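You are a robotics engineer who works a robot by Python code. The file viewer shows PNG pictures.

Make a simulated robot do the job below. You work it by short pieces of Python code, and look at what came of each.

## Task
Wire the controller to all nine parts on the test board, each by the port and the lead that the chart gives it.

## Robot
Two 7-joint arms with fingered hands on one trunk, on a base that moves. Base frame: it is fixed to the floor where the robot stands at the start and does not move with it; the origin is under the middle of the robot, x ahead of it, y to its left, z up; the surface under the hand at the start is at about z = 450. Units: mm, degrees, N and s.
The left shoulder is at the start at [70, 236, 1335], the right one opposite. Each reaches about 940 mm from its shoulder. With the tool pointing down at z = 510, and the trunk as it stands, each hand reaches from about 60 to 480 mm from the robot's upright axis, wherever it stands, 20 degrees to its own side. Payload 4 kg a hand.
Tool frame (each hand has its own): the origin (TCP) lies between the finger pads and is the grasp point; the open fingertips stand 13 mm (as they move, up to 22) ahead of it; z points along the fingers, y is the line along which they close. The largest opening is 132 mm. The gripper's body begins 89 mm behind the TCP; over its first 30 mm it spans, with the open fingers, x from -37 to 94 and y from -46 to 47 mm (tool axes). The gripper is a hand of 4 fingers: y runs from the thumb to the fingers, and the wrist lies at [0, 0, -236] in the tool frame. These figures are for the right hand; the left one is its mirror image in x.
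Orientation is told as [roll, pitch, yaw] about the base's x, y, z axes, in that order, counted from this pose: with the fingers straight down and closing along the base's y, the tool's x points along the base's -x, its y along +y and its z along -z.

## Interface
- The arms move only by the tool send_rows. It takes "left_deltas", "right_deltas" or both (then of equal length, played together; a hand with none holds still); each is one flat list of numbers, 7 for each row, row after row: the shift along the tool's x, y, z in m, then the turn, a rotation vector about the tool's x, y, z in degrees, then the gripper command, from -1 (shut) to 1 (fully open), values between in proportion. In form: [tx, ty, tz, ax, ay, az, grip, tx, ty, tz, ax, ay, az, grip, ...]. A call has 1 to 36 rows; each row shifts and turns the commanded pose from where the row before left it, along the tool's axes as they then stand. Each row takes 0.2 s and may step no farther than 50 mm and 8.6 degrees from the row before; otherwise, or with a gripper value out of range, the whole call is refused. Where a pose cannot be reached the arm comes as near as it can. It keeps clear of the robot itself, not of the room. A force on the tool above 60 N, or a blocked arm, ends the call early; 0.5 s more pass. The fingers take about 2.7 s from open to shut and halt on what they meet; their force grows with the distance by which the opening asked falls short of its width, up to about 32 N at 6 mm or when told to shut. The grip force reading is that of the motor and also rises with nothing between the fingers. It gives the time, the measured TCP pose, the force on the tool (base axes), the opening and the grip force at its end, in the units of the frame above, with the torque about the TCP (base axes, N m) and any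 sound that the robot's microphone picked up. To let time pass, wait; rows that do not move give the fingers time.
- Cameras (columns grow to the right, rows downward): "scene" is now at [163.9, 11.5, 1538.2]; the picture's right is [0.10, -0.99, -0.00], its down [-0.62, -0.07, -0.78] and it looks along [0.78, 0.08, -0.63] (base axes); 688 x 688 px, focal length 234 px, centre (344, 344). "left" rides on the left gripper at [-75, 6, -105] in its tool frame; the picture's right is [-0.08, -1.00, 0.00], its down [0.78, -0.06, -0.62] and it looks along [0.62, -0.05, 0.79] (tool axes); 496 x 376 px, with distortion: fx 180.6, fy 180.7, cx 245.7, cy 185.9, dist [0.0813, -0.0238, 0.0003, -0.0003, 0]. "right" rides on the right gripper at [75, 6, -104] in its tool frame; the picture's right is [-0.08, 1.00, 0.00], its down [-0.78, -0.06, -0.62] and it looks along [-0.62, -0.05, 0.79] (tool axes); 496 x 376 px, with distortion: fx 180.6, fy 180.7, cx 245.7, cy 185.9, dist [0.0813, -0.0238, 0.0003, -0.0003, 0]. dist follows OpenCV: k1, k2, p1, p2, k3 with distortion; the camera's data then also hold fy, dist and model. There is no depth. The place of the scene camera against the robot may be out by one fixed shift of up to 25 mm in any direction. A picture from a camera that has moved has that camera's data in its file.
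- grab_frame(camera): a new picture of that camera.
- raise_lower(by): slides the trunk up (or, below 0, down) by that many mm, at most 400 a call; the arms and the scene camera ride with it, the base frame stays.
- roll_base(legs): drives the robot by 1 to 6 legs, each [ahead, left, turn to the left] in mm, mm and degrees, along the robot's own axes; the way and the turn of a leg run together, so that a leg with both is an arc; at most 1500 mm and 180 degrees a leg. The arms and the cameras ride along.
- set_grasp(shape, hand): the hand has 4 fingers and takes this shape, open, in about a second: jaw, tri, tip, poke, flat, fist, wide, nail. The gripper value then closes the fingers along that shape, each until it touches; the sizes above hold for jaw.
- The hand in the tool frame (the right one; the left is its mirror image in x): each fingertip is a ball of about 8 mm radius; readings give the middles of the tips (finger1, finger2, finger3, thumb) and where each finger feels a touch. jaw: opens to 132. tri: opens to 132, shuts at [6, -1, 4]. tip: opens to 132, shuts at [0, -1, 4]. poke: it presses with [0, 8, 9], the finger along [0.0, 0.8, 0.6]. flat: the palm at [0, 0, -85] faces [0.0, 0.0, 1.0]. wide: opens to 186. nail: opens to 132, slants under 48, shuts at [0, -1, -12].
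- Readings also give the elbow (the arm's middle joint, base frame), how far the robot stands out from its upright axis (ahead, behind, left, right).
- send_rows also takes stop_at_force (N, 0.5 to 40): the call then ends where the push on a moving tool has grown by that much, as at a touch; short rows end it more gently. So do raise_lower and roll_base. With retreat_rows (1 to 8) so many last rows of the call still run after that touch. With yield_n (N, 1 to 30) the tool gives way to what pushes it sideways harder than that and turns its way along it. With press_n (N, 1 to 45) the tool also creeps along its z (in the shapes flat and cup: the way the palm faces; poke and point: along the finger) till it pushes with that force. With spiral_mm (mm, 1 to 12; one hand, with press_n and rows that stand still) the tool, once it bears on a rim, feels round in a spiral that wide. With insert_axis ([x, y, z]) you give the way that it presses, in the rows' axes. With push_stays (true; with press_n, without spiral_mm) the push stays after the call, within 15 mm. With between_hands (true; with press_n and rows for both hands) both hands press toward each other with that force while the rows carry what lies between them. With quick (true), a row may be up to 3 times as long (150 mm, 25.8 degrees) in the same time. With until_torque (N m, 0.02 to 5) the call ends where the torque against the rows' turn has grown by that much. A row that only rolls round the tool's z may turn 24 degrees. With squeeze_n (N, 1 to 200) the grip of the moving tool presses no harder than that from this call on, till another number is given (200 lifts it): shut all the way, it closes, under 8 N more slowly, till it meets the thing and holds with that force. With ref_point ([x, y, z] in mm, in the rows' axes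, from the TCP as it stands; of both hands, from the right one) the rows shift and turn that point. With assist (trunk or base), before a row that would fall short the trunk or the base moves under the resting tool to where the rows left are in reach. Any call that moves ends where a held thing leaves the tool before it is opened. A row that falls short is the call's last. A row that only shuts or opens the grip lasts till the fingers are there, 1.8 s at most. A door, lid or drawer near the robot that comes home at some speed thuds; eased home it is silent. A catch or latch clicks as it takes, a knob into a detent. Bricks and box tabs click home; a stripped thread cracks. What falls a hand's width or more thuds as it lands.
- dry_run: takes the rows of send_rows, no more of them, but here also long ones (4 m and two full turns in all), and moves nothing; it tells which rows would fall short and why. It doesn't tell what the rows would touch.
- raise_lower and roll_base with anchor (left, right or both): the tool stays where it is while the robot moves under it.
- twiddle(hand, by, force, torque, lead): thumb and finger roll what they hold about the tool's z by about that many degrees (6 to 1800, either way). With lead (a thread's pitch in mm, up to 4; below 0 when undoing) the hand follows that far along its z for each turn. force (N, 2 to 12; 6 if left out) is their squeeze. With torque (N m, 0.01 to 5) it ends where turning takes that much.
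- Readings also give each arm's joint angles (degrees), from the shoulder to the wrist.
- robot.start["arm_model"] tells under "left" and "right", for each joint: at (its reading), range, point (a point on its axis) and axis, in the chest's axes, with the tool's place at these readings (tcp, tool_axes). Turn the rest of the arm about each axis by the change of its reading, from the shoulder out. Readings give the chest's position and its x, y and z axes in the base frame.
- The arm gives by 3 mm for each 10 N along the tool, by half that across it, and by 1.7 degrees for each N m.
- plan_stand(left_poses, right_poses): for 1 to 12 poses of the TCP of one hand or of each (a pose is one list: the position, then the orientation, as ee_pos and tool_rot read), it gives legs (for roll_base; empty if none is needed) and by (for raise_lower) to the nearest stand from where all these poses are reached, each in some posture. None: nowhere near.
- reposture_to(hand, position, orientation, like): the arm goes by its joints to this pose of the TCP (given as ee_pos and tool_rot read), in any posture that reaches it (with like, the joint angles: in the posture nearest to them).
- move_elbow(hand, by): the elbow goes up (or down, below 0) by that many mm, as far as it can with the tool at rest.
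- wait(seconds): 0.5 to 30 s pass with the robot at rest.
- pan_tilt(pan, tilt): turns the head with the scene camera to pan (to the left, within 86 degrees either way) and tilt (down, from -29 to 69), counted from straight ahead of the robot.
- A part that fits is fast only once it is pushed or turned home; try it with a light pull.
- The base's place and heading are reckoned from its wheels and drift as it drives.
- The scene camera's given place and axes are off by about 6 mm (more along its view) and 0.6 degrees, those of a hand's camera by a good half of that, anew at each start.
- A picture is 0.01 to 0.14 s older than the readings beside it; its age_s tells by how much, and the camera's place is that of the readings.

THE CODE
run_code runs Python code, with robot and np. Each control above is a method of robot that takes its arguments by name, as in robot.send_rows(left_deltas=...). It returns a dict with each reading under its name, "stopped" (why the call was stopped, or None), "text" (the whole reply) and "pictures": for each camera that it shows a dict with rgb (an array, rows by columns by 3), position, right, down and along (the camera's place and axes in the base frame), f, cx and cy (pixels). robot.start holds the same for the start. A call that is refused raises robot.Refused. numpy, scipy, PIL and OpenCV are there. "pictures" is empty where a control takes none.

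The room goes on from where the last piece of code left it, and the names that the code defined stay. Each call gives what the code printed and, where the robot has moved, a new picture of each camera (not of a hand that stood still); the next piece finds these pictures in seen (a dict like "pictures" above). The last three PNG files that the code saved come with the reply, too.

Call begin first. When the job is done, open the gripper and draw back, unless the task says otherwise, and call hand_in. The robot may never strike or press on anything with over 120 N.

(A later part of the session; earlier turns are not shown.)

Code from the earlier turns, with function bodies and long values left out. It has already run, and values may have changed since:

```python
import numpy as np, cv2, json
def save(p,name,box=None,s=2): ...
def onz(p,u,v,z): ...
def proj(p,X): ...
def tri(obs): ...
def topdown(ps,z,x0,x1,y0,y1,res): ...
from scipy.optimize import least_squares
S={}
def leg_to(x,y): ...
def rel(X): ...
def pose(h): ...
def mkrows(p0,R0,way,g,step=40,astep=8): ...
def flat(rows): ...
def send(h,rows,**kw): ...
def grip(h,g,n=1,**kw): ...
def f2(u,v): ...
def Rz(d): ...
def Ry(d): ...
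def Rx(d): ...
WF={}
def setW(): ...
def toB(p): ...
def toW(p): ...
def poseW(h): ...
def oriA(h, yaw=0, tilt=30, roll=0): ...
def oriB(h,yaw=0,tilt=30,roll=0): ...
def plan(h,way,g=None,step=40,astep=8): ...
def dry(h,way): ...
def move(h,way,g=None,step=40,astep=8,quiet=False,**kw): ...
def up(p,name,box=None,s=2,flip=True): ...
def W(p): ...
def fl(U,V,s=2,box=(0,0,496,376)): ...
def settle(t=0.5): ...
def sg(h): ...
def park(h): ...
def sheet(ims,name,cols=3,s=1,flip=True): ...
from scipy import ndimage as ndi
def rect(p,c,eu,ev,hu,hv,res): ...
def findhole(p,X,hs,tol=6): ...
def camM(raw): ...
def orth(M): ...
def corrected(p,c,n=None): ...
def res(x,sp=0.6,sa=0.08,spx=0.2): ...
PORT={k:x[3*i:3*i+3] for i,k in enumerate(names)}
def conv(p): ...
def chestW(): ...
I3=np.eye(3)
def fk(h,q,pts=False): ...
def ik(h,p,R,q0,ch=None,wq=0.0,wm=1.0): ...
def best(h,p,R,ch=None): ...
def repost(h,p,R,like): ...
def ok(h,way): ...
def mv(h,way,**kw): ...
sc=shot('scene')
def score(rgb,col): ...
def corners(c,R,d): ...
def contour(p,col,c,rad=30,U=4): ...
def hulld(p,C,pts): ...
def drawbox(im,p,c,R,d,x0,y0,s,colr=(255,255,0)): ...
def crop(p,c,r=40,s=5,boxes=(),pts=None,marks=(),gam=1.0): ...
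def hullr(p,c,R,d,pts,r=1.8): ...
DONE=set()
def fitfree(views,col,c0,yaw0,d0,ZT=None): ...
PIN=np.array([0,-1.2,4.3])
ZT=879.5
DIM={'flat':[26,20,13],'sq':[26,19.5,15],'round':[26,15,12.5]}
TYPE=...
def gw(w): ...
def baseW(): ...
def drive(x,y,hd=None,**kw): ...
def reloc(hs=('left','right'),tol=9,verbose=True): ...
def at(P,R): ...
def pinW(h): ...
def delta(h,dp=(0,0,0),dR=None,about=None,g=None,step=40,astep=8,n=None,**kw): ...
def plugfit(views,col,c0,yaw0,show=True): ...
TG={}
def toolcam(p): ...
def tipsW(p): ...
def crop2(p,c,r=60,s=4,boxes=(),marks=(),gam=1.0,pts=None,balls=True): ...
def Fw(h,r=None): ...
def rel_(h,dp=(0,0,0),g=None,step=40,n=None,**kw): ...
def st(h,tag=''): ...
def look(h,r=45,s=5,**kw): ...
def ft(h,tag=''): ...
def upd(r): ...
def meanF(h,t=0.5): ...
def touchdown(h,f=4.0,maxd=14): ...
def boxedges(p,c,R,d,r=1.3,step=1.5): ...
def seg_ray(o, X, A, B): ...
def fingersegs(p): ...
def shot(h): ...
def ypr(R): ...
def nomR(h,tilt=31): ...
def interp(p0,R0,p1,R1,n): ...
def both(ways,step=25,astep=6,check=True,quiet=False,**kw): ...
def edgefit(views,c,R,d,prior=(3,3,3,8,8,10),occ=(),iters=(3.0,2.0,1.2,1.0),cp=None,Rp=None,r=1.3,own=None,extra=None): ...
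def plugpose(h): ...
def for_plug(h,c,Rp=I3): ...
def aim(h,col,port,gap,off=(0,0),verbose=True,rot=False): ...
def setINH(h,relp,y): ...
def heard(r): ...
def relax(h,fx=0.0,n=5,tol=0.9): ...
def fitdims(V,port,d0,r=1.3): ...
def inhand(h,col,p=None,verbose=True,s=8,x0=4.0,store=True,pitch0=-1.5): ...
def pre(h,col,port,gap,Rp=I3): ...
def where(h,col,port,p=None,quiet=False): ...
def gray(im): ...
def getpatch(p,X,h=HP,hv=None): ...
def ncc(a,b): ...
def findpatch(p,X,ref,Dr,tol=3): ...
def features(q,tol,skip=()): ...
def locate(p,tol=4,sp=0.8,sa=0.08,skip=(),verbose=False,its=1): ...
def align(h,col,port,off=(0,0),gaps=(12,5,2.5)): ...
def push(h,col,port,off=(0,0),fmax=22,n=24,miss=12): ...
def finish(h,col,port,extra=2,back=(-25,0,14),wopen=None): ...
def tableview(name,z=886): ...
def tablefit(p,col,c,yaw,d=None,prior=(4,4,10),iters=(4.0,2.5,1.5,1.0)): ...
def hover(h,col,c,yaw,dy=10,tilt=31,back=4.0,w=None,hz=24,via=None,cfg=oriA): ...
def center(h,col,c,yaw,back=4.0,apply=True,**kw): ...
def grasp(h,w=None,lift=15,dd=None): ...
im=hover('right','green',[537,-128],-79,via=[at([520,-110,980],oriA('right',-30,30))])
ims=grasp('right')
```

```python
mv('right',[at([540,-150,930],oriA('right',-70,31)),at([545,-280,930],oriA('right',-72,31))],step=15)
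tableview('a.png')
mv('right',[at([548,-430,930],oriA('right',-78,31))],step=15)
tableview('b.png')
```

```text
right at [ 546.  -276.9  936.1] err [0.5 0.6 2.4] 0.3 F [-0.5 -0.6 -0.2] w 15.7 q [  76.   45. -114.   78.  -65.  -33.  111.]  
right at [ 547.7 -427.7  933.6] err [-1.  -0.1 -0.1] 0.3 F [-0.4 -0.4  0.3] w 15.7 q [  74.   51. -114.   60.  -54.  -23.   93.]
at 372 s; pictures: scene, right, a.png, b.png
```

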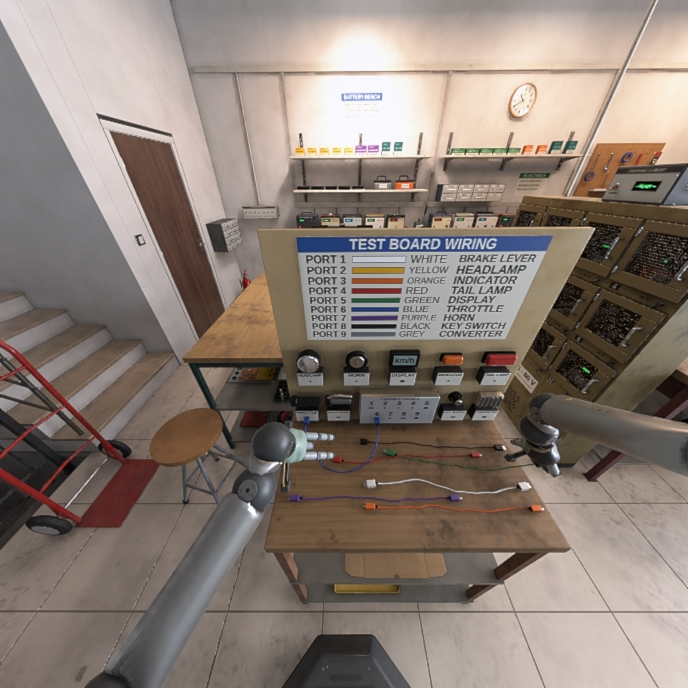

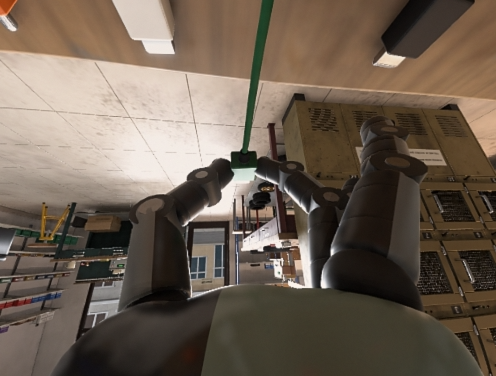

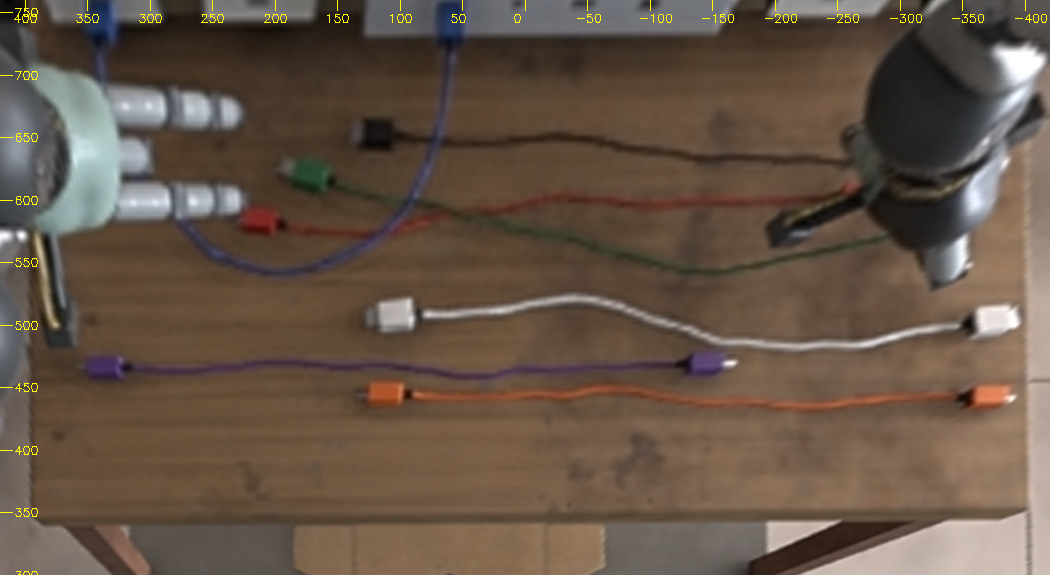

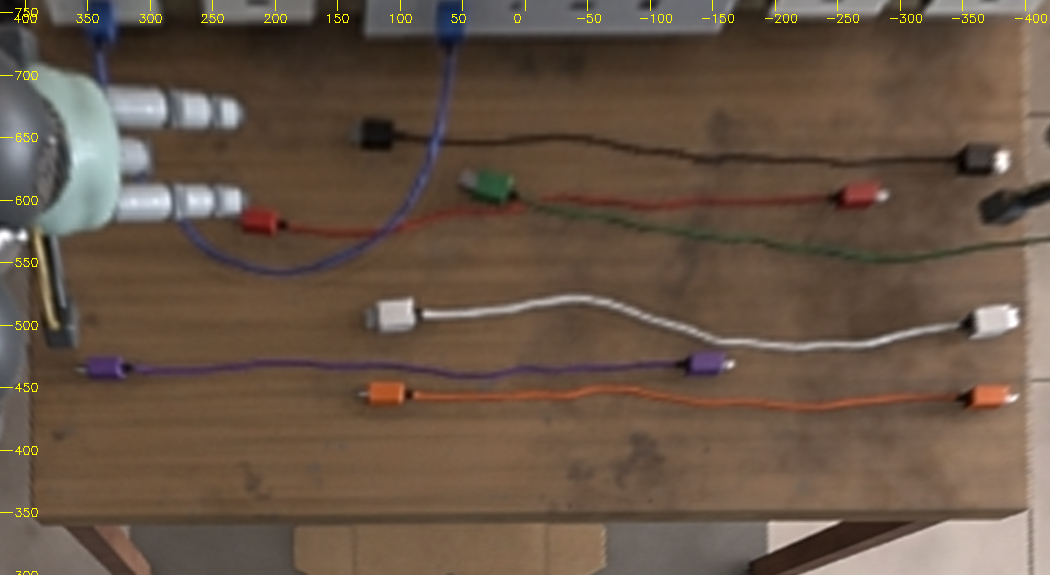

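```python
mv('right',[at([520,-400,1050],oriA('right',-70,31)),at([470,-380,1170],oriA('right',-70,35)),at([420,-440,1180],oriA('right',-75,35))],step=15)
settle();tableview('a.png')
```

```text
right at [ 419.8 -435.9 1184.2] err [-0.7  1.4  0.7] 0.3 F [ 0.4  0.3 -0.4] w 15.3 q [  14.   16.   44.  117.  -43. -112.  -23.]
at 380 s; pictures: scene, right, a.png
```

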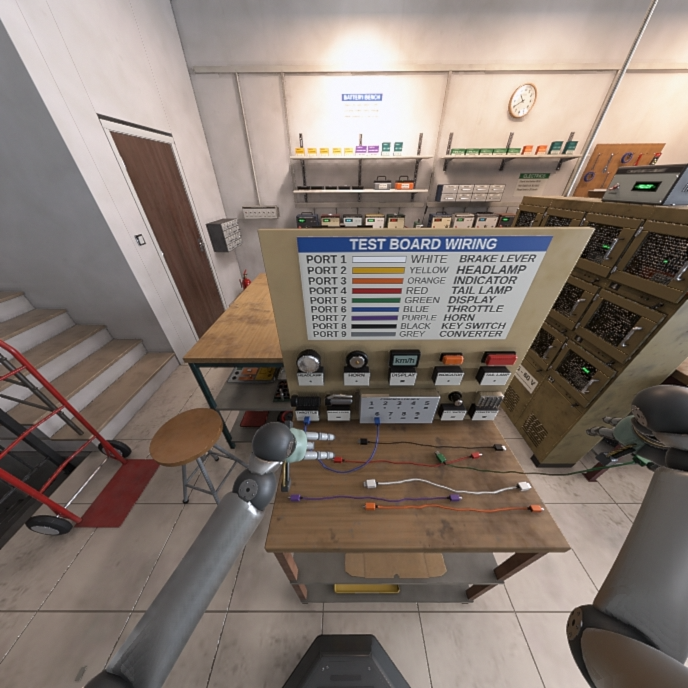

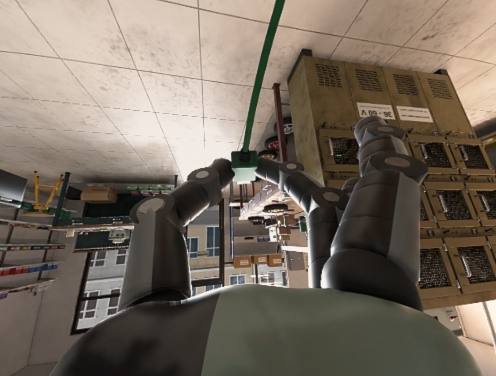

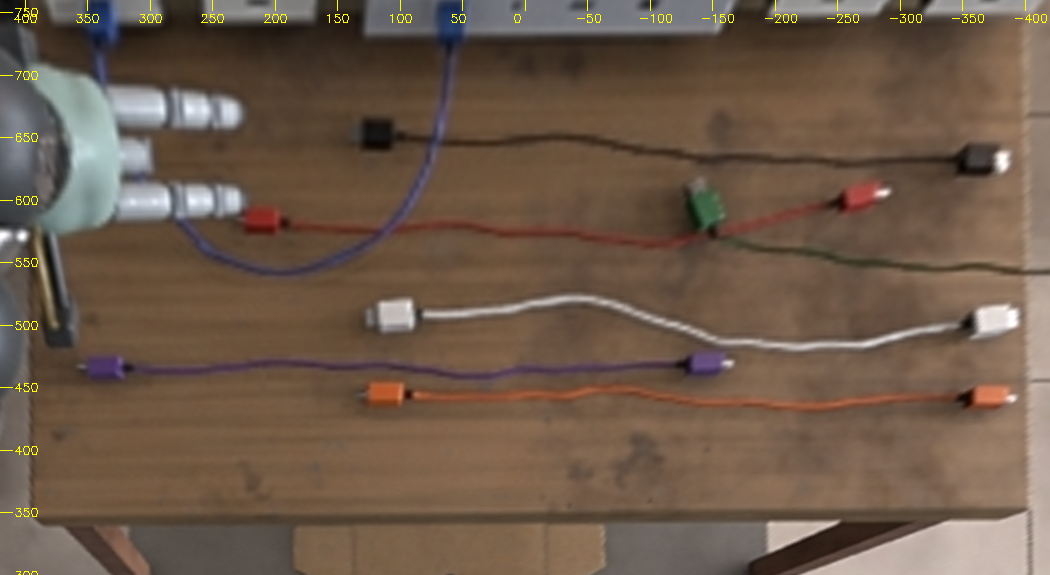

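```python
way=[at([480,-340,1265],oriA('right',-70,55)),at([545,-210,1330],oriA('right',-62,72)),at([555,-160,1440],oriA('right',-60,80))]
print(dry('right',way)[:600])
mv('right',way,step=15,astep=4);settle(2)
sc=shot('scene');save(sc,'a.png',(300,200,688,560),2.6)
```

```text
right hand would fall short: row 1, 2, 3 (row 1: joint 6 at its end (1 is at the shoulder); short by 25.0 mm and 3.0 degrees; the last pose is in reach with the trunk moved by -500.0 mm; with assist the robot looks for a place from which the rows are in reach)
right fingertips at the last pose, as now bent (base frame): [[726.0, 204.0, 1416.0], [740.0, 269.0, 1438.0], [719.0, 202.0, 1461.0], [750.0, 298.0, 1439.0]]
DRY right right hand would fall short: row 1, 2, 3 (row 1: joint 6 at its end (1 is at the shoulder); short by 25.0 mm and 3.0 degrees; the last pose is in reach with the trunk moved by -500.0 mm; with assist the robot looks for a place from which the rows are in reach)
right fingertips at the last pose, as now bent (base frame): [[726.0, 204.0, 1416.0], [740.0, 269.0, 1438.0], [719.0, 202.0, 1461.0], [750.0, 298.0, 1439.0]]
Traceback (most recent call last):
  File "code61", line 4, in <module>
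    mv('right',way,step=15,astep=4);settle(2)
    ~~^^^^^^^^^^^^^^^^^^^^^^^^^^^^^
  File "code24", line 11, in mv
    if not ok(h,way): raise RuntimeError('not in reach')
                      ^^^^^^^^^^^^^^^^^^^^^^^^^^^^^^^^^^
RuntimeError: not in reach
at 380 s; pictures: scene
```

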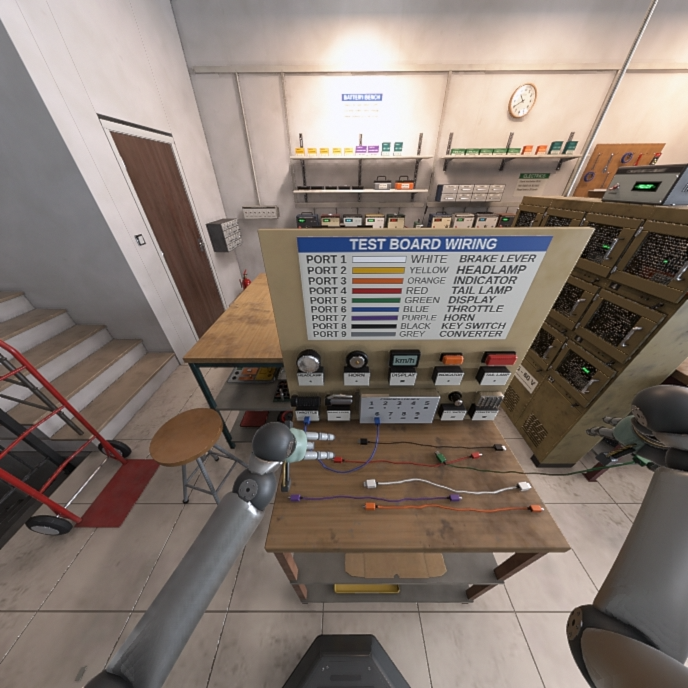

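```python
opts={
'a':[at([450,-390,1190],oriA('right',-30,35)),at([490,-330,1240],oriA('right',-25,60)),at([545,-210,1320],oriA('right',-35,80)),at([555,-160,1440],oriA('right',-45,90))],
'b':[at([450,-390,1190],oriA('right',0,35)),at([490,-330,1240],oriA('right',0,60)),at([545,-210,1320],oriA('right',-20,80)),at([555,-160,1440],oriA('right',-45,90))],
'c':[at([450,-400,1180],oriA('right',-45,60)),at([490,-330,1240],oriA('right',-45,80)),at([545,-210,1320],oriA('right',-45,90)),at([555,-160,1440],oriA('right',-45,90))]}
def dryf(h,way):
    rows=plan(h,way,step=40,astep=8)
    if len(rows)>36: rows=plan(h,way,step=80,astep=16)
    return robot.dry_run(**{h+'_deltas':flat(rows)})['text'].split('\n')[0][:300]
for k,w in opts.items(): print(k,dryf('right',w))
```

```text
a right hand would fall short: row 11, 12, 13, 14 (row 11: the arm would meet the robot's body; short by 27.0 mm and 4.0 degrees; the last pose is in reach with the trunk moved by -450.0 mm; with assist the robot looks for a place from which the rows are in reach)
b right hand would fall short: row 10, 15, 18, 19, 20, 21, 22 (row 10: joint 6 at its end (1 is at the shoulder); short by 4.0 mm and 7.0 degrees; the last pose is in reach with the trunk moved by -450.0 mm; with assist the robot looks for a place from which the rows are in reach)
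c right hand would fall short: row 16 (row 16: the arm would meet the robot's body; short by 4.0 mm and 0.0 degrees; the last pose is in reach with the trunk moved by -450.0 mm; with assist the robot looks for a place from which the rows are in reach)
at 380 s; pictures: scene
```

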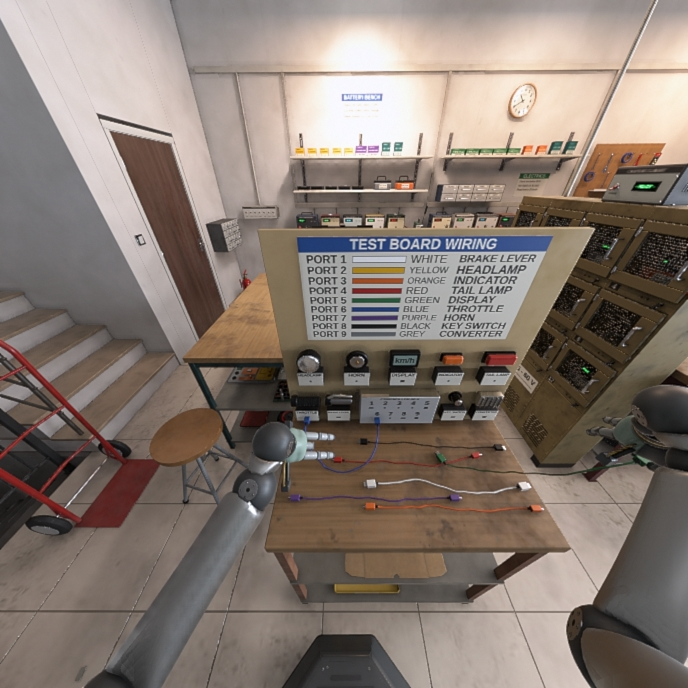

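```python
drive(-140,185,anchor='right');print(pinW('right'),np.round(S['right_joint angles']))
for k,w in opts.items(): print(k,dryf('right',w))
```

```text
base (array([-139.71,  184.11]), np.float64(0.29730403009799033)) 
[ 417.13 -440.01 1180.69] [  26.   29.   22.   93.  -39. -107.   -9.]
a every row is in reach
b every row is in reach
c every row is in reach
at 384 s; pictures: scene, right, left
```

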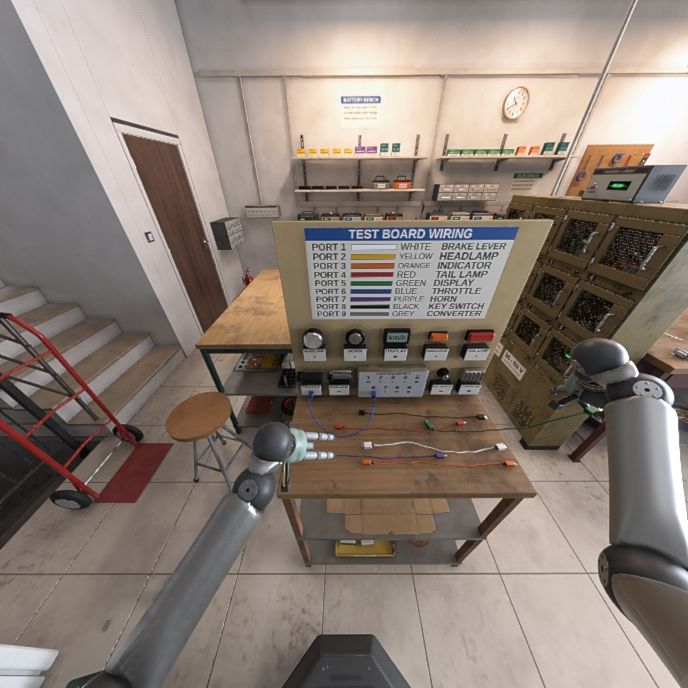

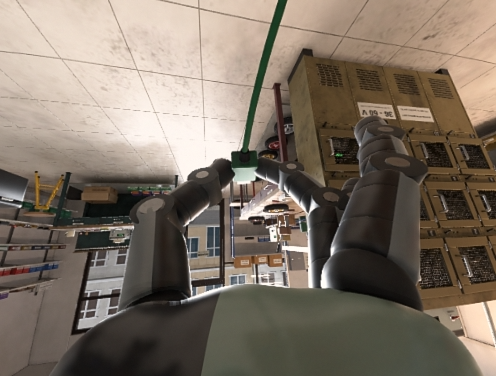

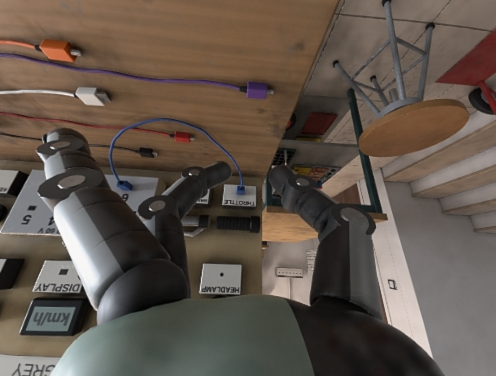

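```python
move('right',opts['c'],step=15,astep=4);settle(2)
sc=shot('scene');save(sc,'a.png',(340,200,600,480),3.5)
```

```text
right at [ 553.1 -155.4 1437.2] err [ 0.3  0.7 -2.8] 0.2 F [-0.6  0.1 -1.2] w 15.6 q [ 100.   47. -109.  110.   21. -108.   -8.]
at 396 s; pictures: scene, right, a.png
```

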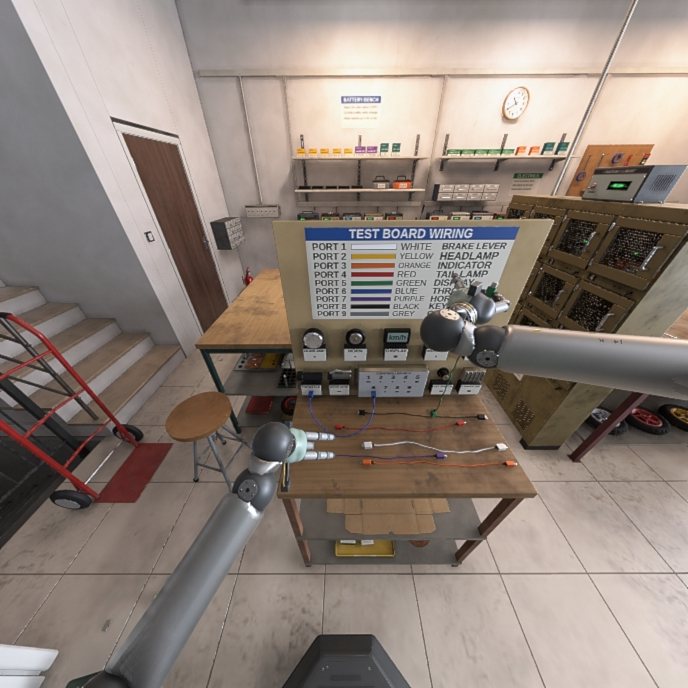

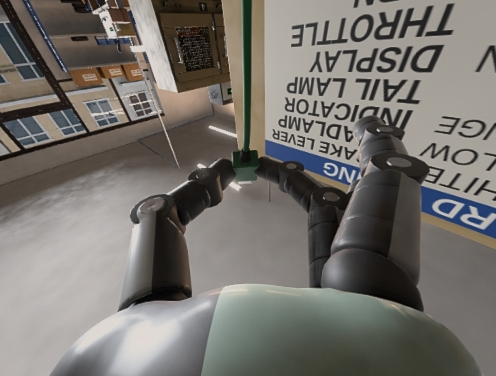

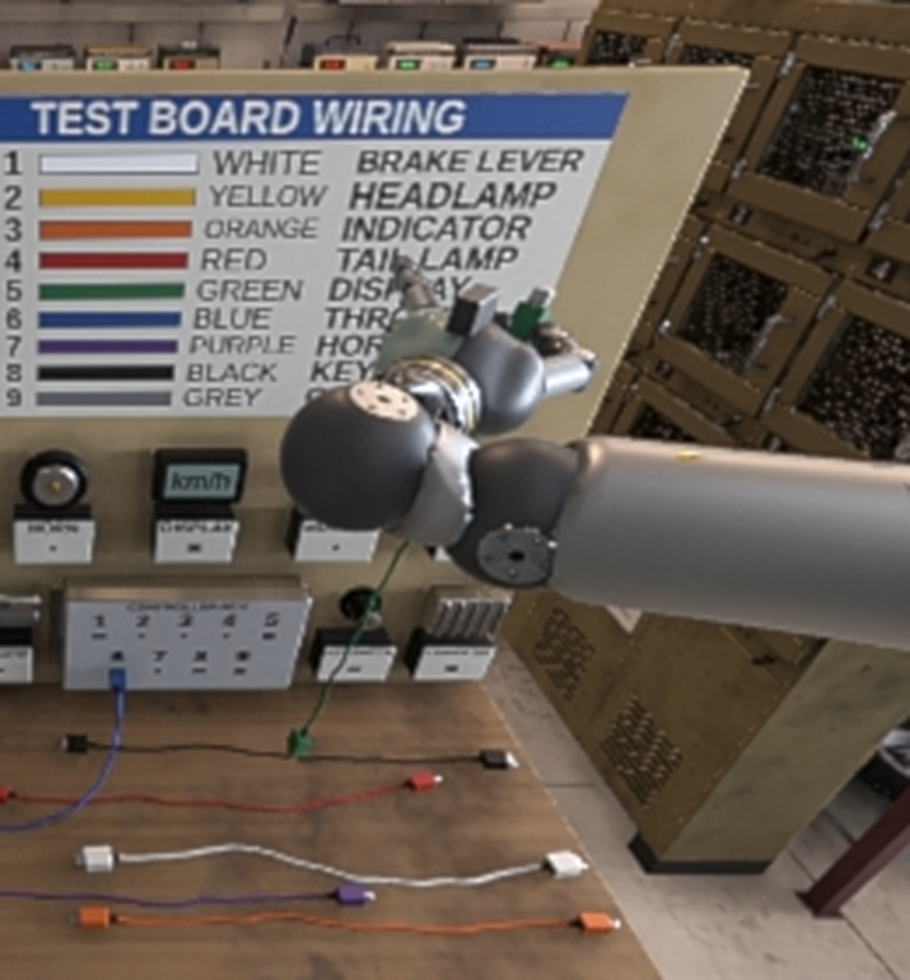

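```python
drive(-200,330);settle(1)
def laypath(x,y0,z0=1420,yaw0=-75,L=478):
    w=[at([x+8,y0-20,z0],oriA('right',yaw0,85)),at([x+8,y0-25,1372],oriA('right',yaw0,85))]
    for s,z,t,yw in((90,1335,80,-80),(180,1265,68,-85),(270,1180,56,-88),(360,1080,44,-88),(430,980,34,-88),(L+12,915,31,-88)):
        w.append(at([x,y0-s-10,z],oriA('right',yw,t)))
    return w
LP=laypath(378,190)
print(pinW('right'));print(dryf('right',LP[:1]));print(dryf('right',LP))
```

```text
base (array([-202.2 ,  333.31]), np.float64(0.09730403009797328)) 
[ 491.59  -13.5  1437.08]
right hand would fall short: row 1, 2, 3, 4, 5, 6 (row 1: joint 6 at its end (1 is at the shoulder); short by 5.0 mm and 1.0 degrees; no clear posture reaches the last pose from here; it does with the base 0.0 mm ahead and 300.0 to the left; with assist the robot looks for a place from which the row
right hand would fall short: row 1, 2, 3, 4, 5, 6, 21, 22, 23, 24, 25, 26, 27, 28, 29 (row 1: joint 6 at its end (1 is at the shoulder); short by 5.0 mm and 1.0 degrees; another posture of the arm reaches the last pose; with assist the robot looks for a place from which the rows are in reach)
at 402 s; pictures: scene, right, left
```

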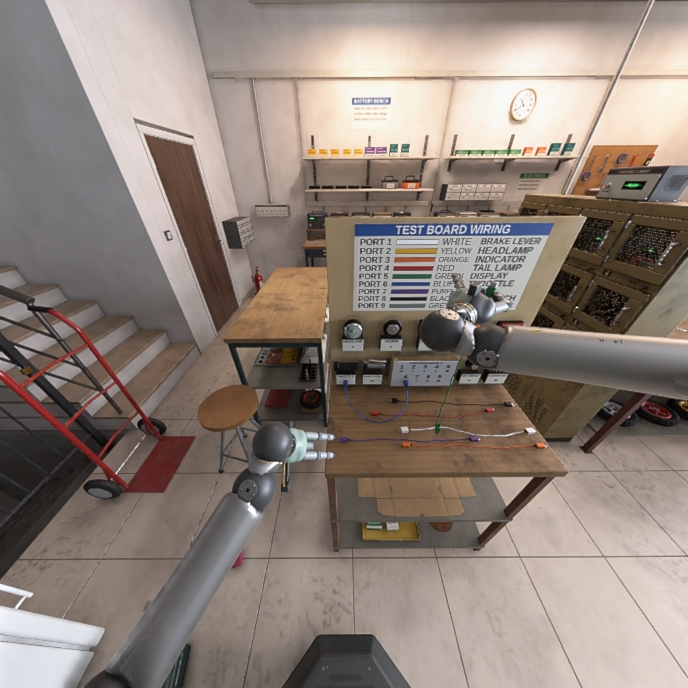

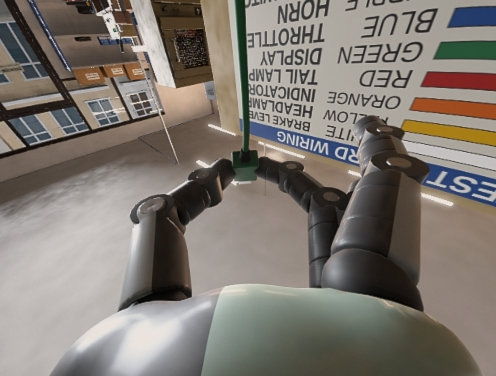

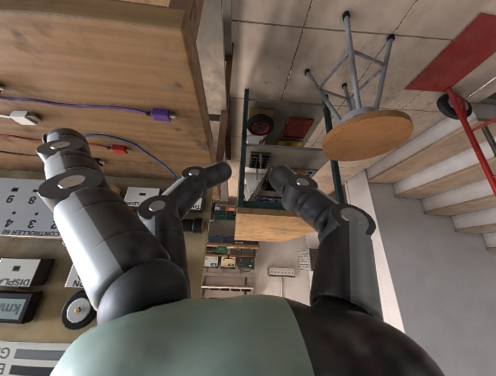

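```python
b,hd=baseW()
def relp(x,y,z):
    b,hd=baseW();return np.r_[b,0]+Rz(hd)@[x,y,z]
def relway(L):
    hd=baseW()[1];return [at(relp(x,y,z),oriA('right',yw+hd,t)) for x,y,z,yw,t in L]
for nm,L in dict(a=[(694,-347,1372,-48,88),(690,-360,1280,-48,75),(680,-380,1150,-48,60),(660,-400,1020,-48,42),(640,-420,900,-48,31)],
                 b=[(660,-347,1372,-48,85),(630,-360,1280,-48,72),(610,-380,1150,-50,55),(600,-400,1020,-55,40),(590,-420,900,-60,31)]).items():
    print(nm,dryf('right',relway(L)))
```

```text
a every row is in reach
b every row is in reach
at 406 s; pictures: scene
```

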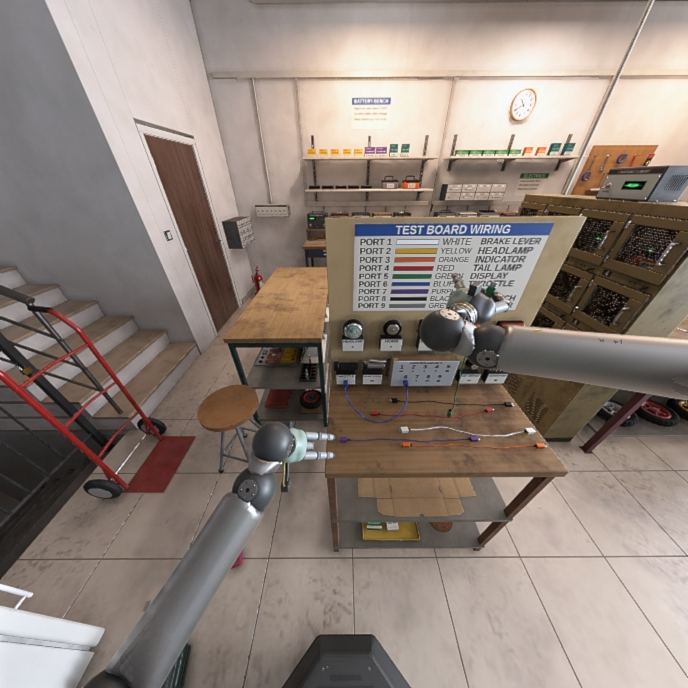

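```python
move('right',relway([(660,-347,1420,-48,86)]),step=10,astep=3)
drive(-197,565,-10);print(pinW('right'))
def blob(p,col,c,rad=60):
    m=(score(p['rgb'],col)>0).astype(np.uint8);m=cv2.morphologyEx(m,cv2.MORPH_OPEN,np.ones((3,3),np.uint8))
    lab,n=ndi.label(m);uv=proj(p,c)[0]
    if n==0: return None
    cs=np.array(ndi.center_of_mass(m,lab,range(1,n+1)))[:,::-1];dd=np.linalg.norm(cs-uv,axis=1);i=dd.argmin()
    return cs[i] if dd[i]<rad else None
for k in range(3):
    settle(8);P=[]
    for i in range(5):
        sc=shot('scene');u=blob(sc,'green',pinW('right')-[0,0,470])
        if u is not None: P.append(onz(sc,*u,pinW('right')[2]-470)[:2].round())
    print(S['time'],P)
save(sc,'a.png',(340,300,600,560),3.5)
```

```text
right at [ 457.7  -10.2 1420.1] err [ 1.2 -1.4 -0.2] 0.1 F [-0.4  0.9 -0.9] w 15.4 q [  98.   48. -107.  114.   22. -114.   -9.]  
base (array([-197.14,  562.39]), np.float64(-9.902695969902027)) 
[ 391.91  105.55 1418.89]
421.5 [array([373.,  81.]), array([398., 138.]), array([409., 156.]), array([387., 106.]), array([374.,  82.])]
431.1 [array([386.,  99.]), array([385., 113.]), array([395., 140.]), array([398., 131.]), array([387., 101.])]
440.7 [array([391., 119.]), array([391., 119.]), array([392., 118.]), array([391., 117.]), array([391., 119.])]
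at 441 s; pictures: scene, right, left, a.png
```

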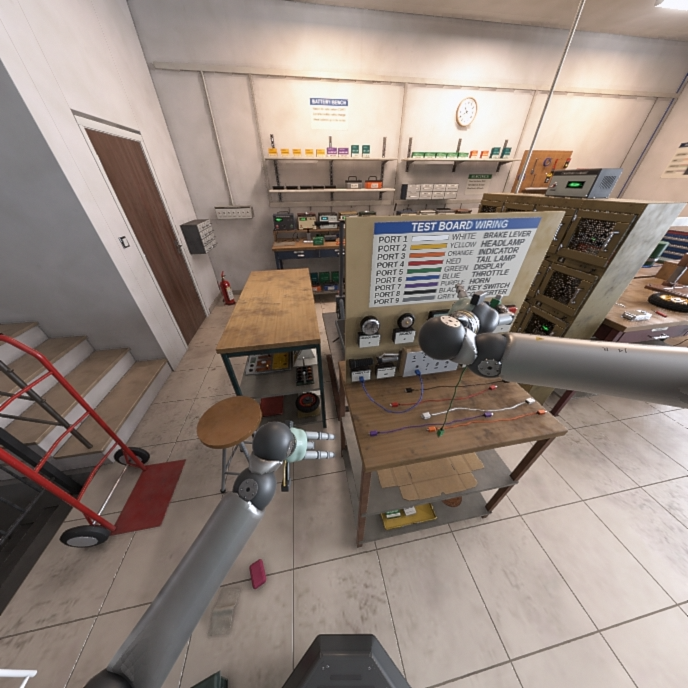

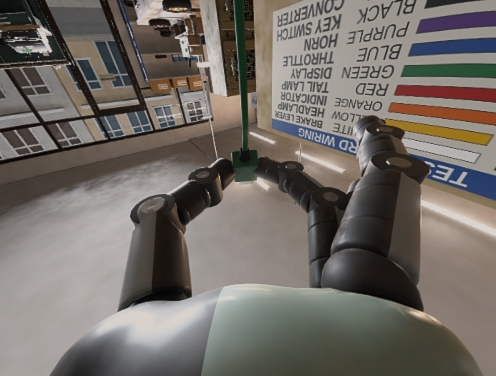

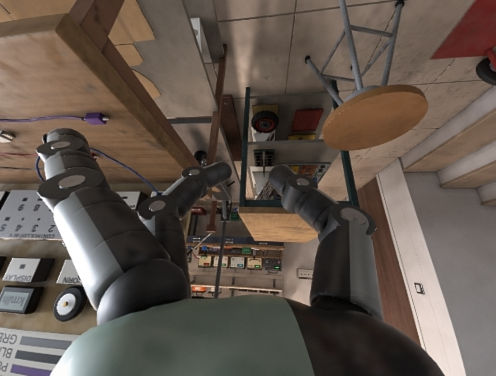

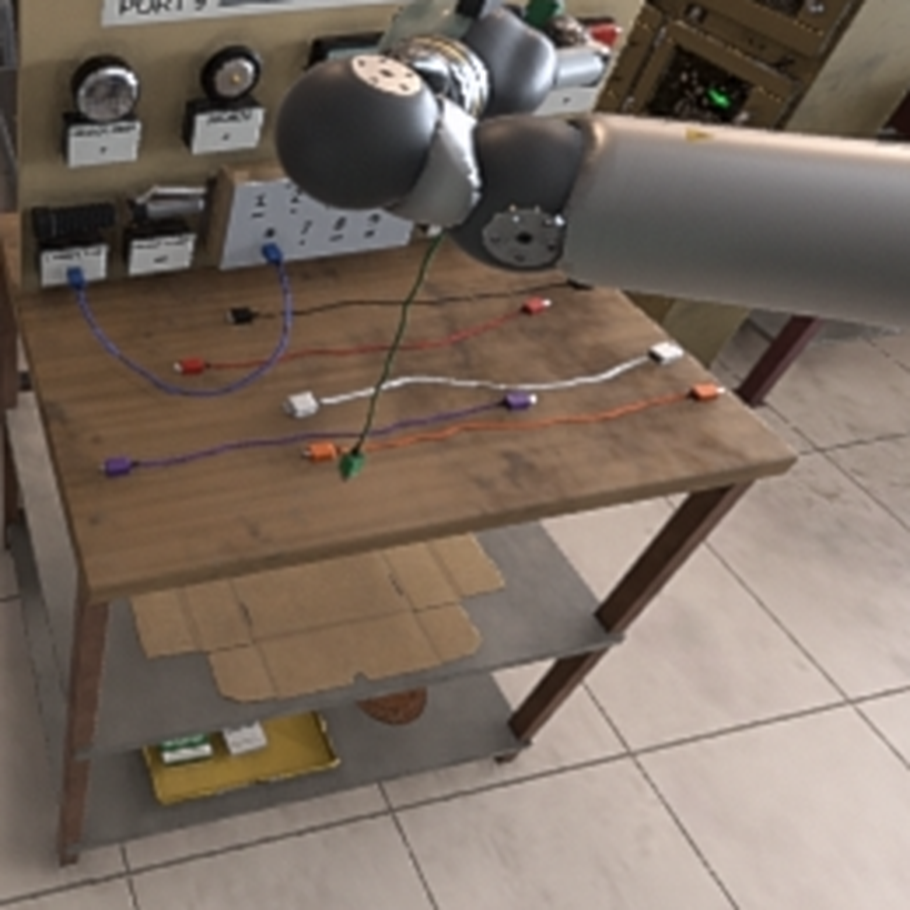

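```python
def wway(L,h='right'): return [at([x,y,z],oriA(h,yw,t)) for x,y,z,yw,t in L]
w=wway([(388,105,1376,-58,85),(386,55,1358,-60,83),(384,0,1320,-62,79)])
print(dryf('right',w));move('right',w,step=6,astep=3)
drive(-197,450);move('right',wway([(384,-125,1220,-64,68)]),step=10,astep=3)
sc=shot('scene');save(sc,'a.png',(330,330,590,530),3.5)
```

```text
every row is in reach
right at [ 382.9    3.7 1321.4] err [-0.2 -0.5  0.6] 0.2 F [0.5 0.1 0. ] w 15.0 q [  85.   58. -104.  108.   30. -101.  -12.]  
base (array([-198.22,  454.03]), np.float64(-10.102695969902015)) 
right at [ 382.7 -118.5 1222.8] err [-0.7  2.4  1.2] 0.4 F [ 0.5 -0.6 -0.3] w 15.0 q [ 61.  54. -82. 100.  40. -96. -24.]
at 453 s; pictures: scene, right, left, a.png
```

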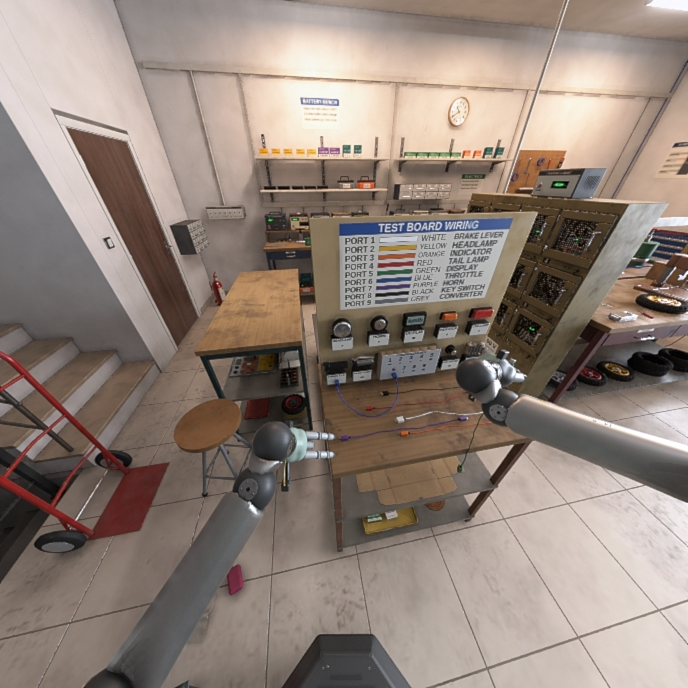

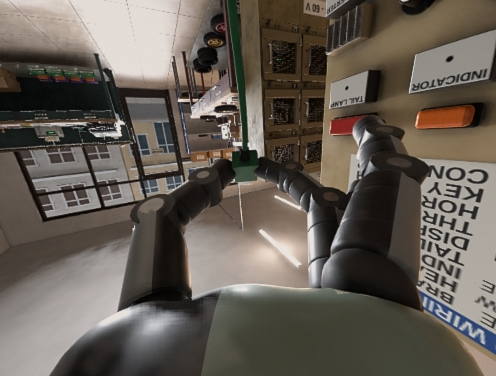

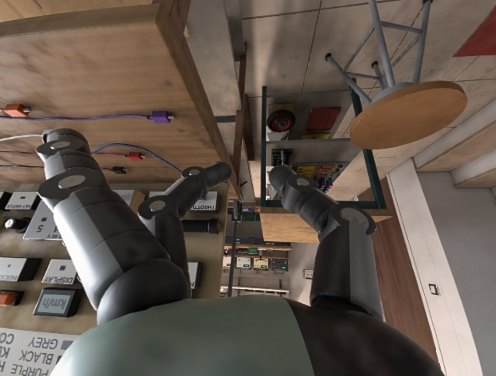

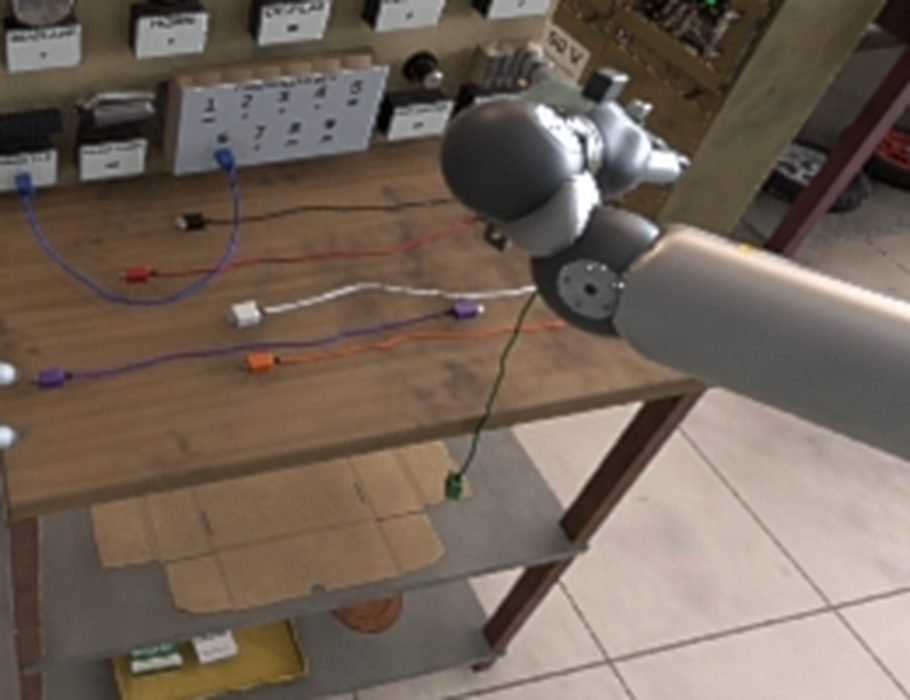

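```python
def reloc(hs=('left','right'),tol=9,verbose=True):
    ps=[shot(h) for h in hs];ob=[]
    for p in ps:
        q=locate(p,tol=tol,sp=6,sa=0.6,its=2)
        if q['n']>=2: ob+=[(p,)+o for o in features(q,3)]
    if len(ob)<3: print('reloc failed',len(ob));return False
    c=np.array([700,0,0.])
    def f(n):
        o=[]
        for p,X,u,s in ob:
            z=dict(p);j=3+3*hs.index(p['h']);z['position']=p['position']+n[j:j+3]
            o.append((proj(z,Rz(n[2])@(X-c)+c+[n[0],n[1],0])[0]-u)/s)
        return np.r_[np.concatenate(o),n[:2]/10,n[2]/1.0,n[3:]/0.6]
    s=least_squares(f,np.zeros(3+3*len(hs)),loss='soft_l1',f_scale=2);n=s.x
    shiftW(n[:3])
    if verbose: print('reloc',len(ob),n[:3].round(2),'maxres',(np.abs(s.fun[:2*len(ob)]).max()).round(1),'base',baseW())
    return True
def shiftW(n):
    c=np.array([700,0,0.]);o=toB(c+[n[0],n[1],0]);WF['R']=WF['R']@Rz(n[2]);WF['o']=o-WF['R']@c
# scene camera: overlay the mapped ports
def overlay(p,name,box,s=3):
    im=cv2.resize(p['rgb'][box[1]:box[3],box[0]:box[2]],None,fx=s,fy=s,interpolation=cv2.INTER_CUBIC)
    for X in list(PORT.values())+[[348,y,ZT] for y in range(-400,401,100)]:
        if (np.array(X)-p['position'])@p['along']>50:
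            q=(proj(p,X)[0]-box[:2]+.5)*s-.5;cv2.drawMarker(im,(int(q[0]),int(q[1])),(255,0,255),cv2.MARKER_CROSS,7,1)
    save(im,name,s=1)
overlay(shot('scene'),'a.png',(310,310,550,500),4)
overlay(shot('left'),'b.png',(0,0,300,376),2.5)
```

```text
at 454 s; pictures: a.png, b.png
```

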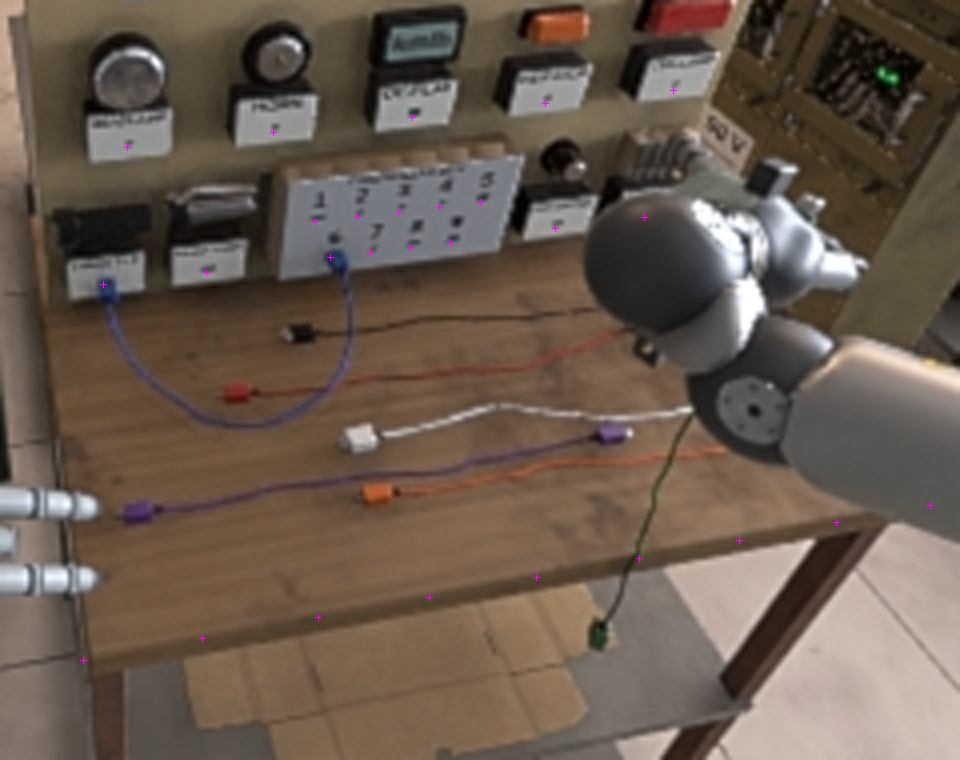

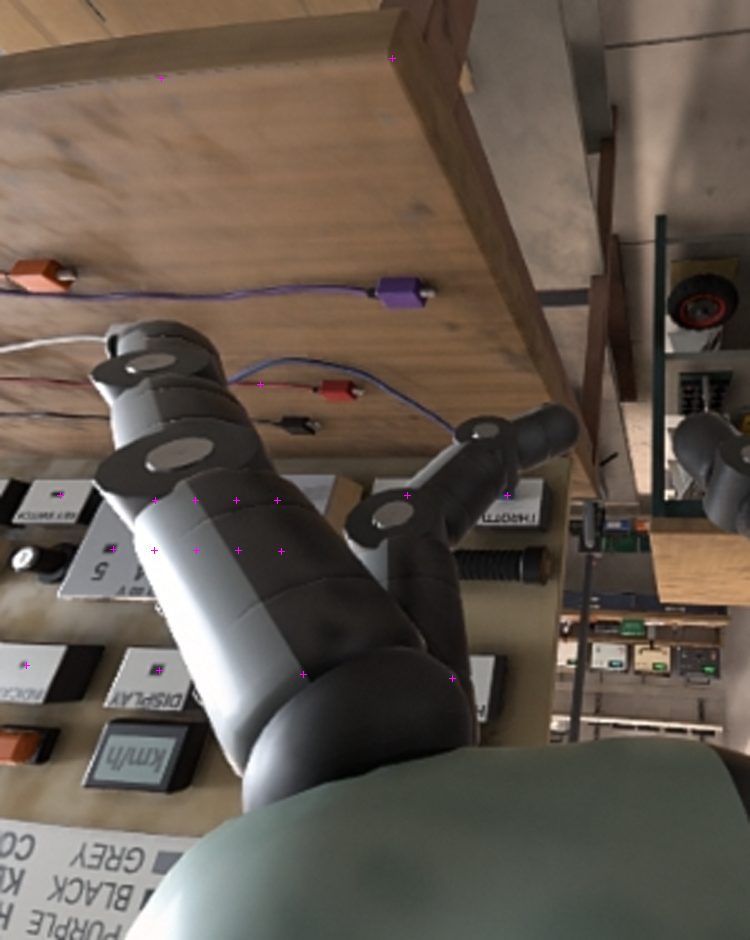

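```python
move('right',wway([(350,-110,1240,-62,72),(360,-20,1340,-60,82),(380,-5,1430,-58,86)]),step=8,astep=3,stop_at_force=4)
drive(-225,590,0);print(pinW('right'),np.round(S['right_joint angles']))
settle(28)
sc=shot('scene');pl=shot('left');c=pinW('right')-[20,-20,470]
u1=blob(sc,'green',c);u2=blob(pl,'green',c,150);print(u1,u2)
if u1 is not None and u2 is not None: print(tri([(sc,*u1),(pl,*u2)]))
sheet([crop(sc,c,r=30,s=8)[::-1,::-1],crop(pl,c,r=60,s=4)],'a.png',cols=2)
```

```text
right at [ 380.2    0.2 1427.4] err [ 1.4  1.  -2.9] 0.1 F [-0.1 -0.6 -1.3] w 14.8 q [  98.   50. -105.  117.   20. -115.   -9.]  
base (array([-223.99,  589.29]), np.float64(0.09730403009797328)) 
[ 426.47  241.92 1428.51] [  98.   50. -105.  117.   20. -115.   -9.]
[442.5 433.5] None
at 497 s; pictures: scene, right, left, a.png
```

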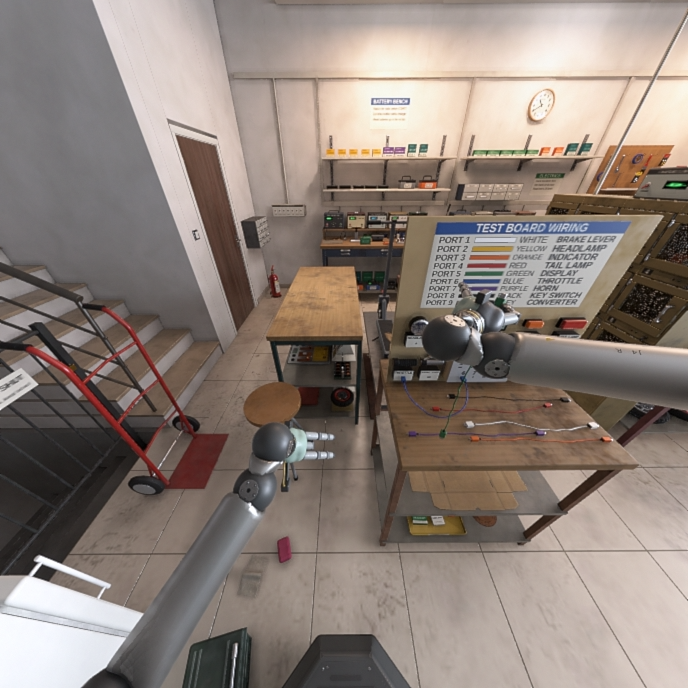

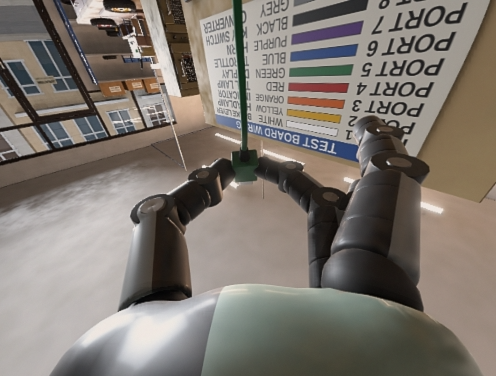

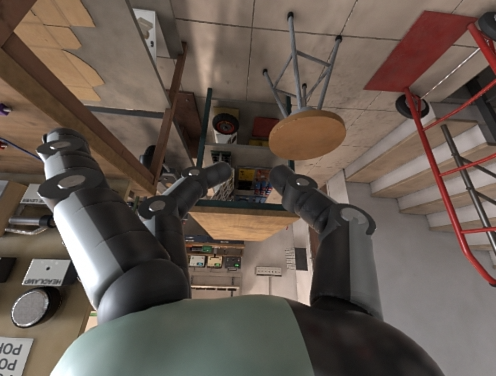

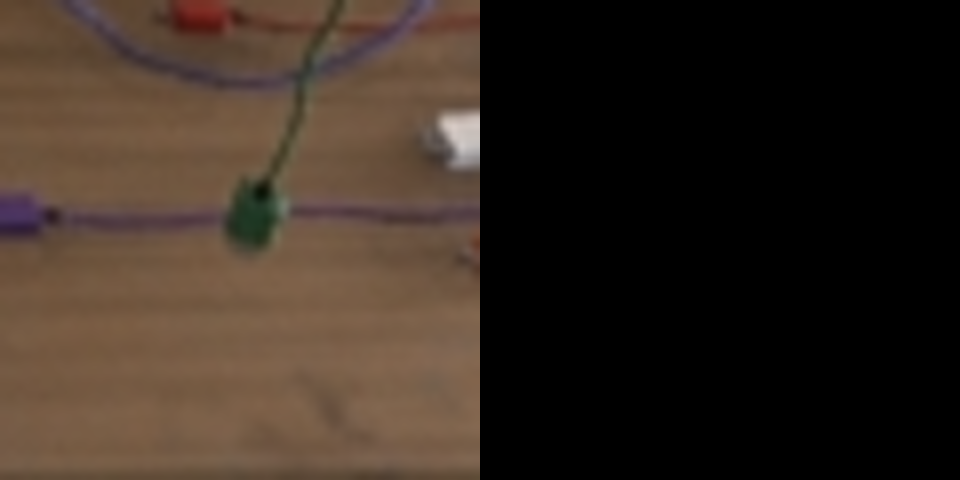

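```python
mv('left',at([340,430,1000],oriA('left',-35,35)));settle()
sc=shot('scene');pl=shot('left');c=pinW('right')-[10,-15,470]
u1=blob(sc,'green',c);u2=blob(pl,'green',c,150);print(u1,u2)
if u1 is not None and u2 is not None: c,e=tri([(sc,*u1),(pl,*u2)]);print(c,e,c-pinW('right'))
sheet([crop(pl,c,r=40,s=6)],'a.png',cols=1)
```

```text
left at [ 339.1  429.2 1005.2] err [ 1.8 -1.3  1.7] 0.2 F [-0.8  0.3  0.1] w 29.8 q [ 19.  -6. -44.  87.  -5. -70. -73.]  
[442.38 433.88] [178.19 173.74]
[421.52 246.39 948.04] [array([0.9, 1.2]), array([2.6, 1.4])] [  -4.78    7.37 -478.86]
at 500 s; pictures: scene, left, a.png
```

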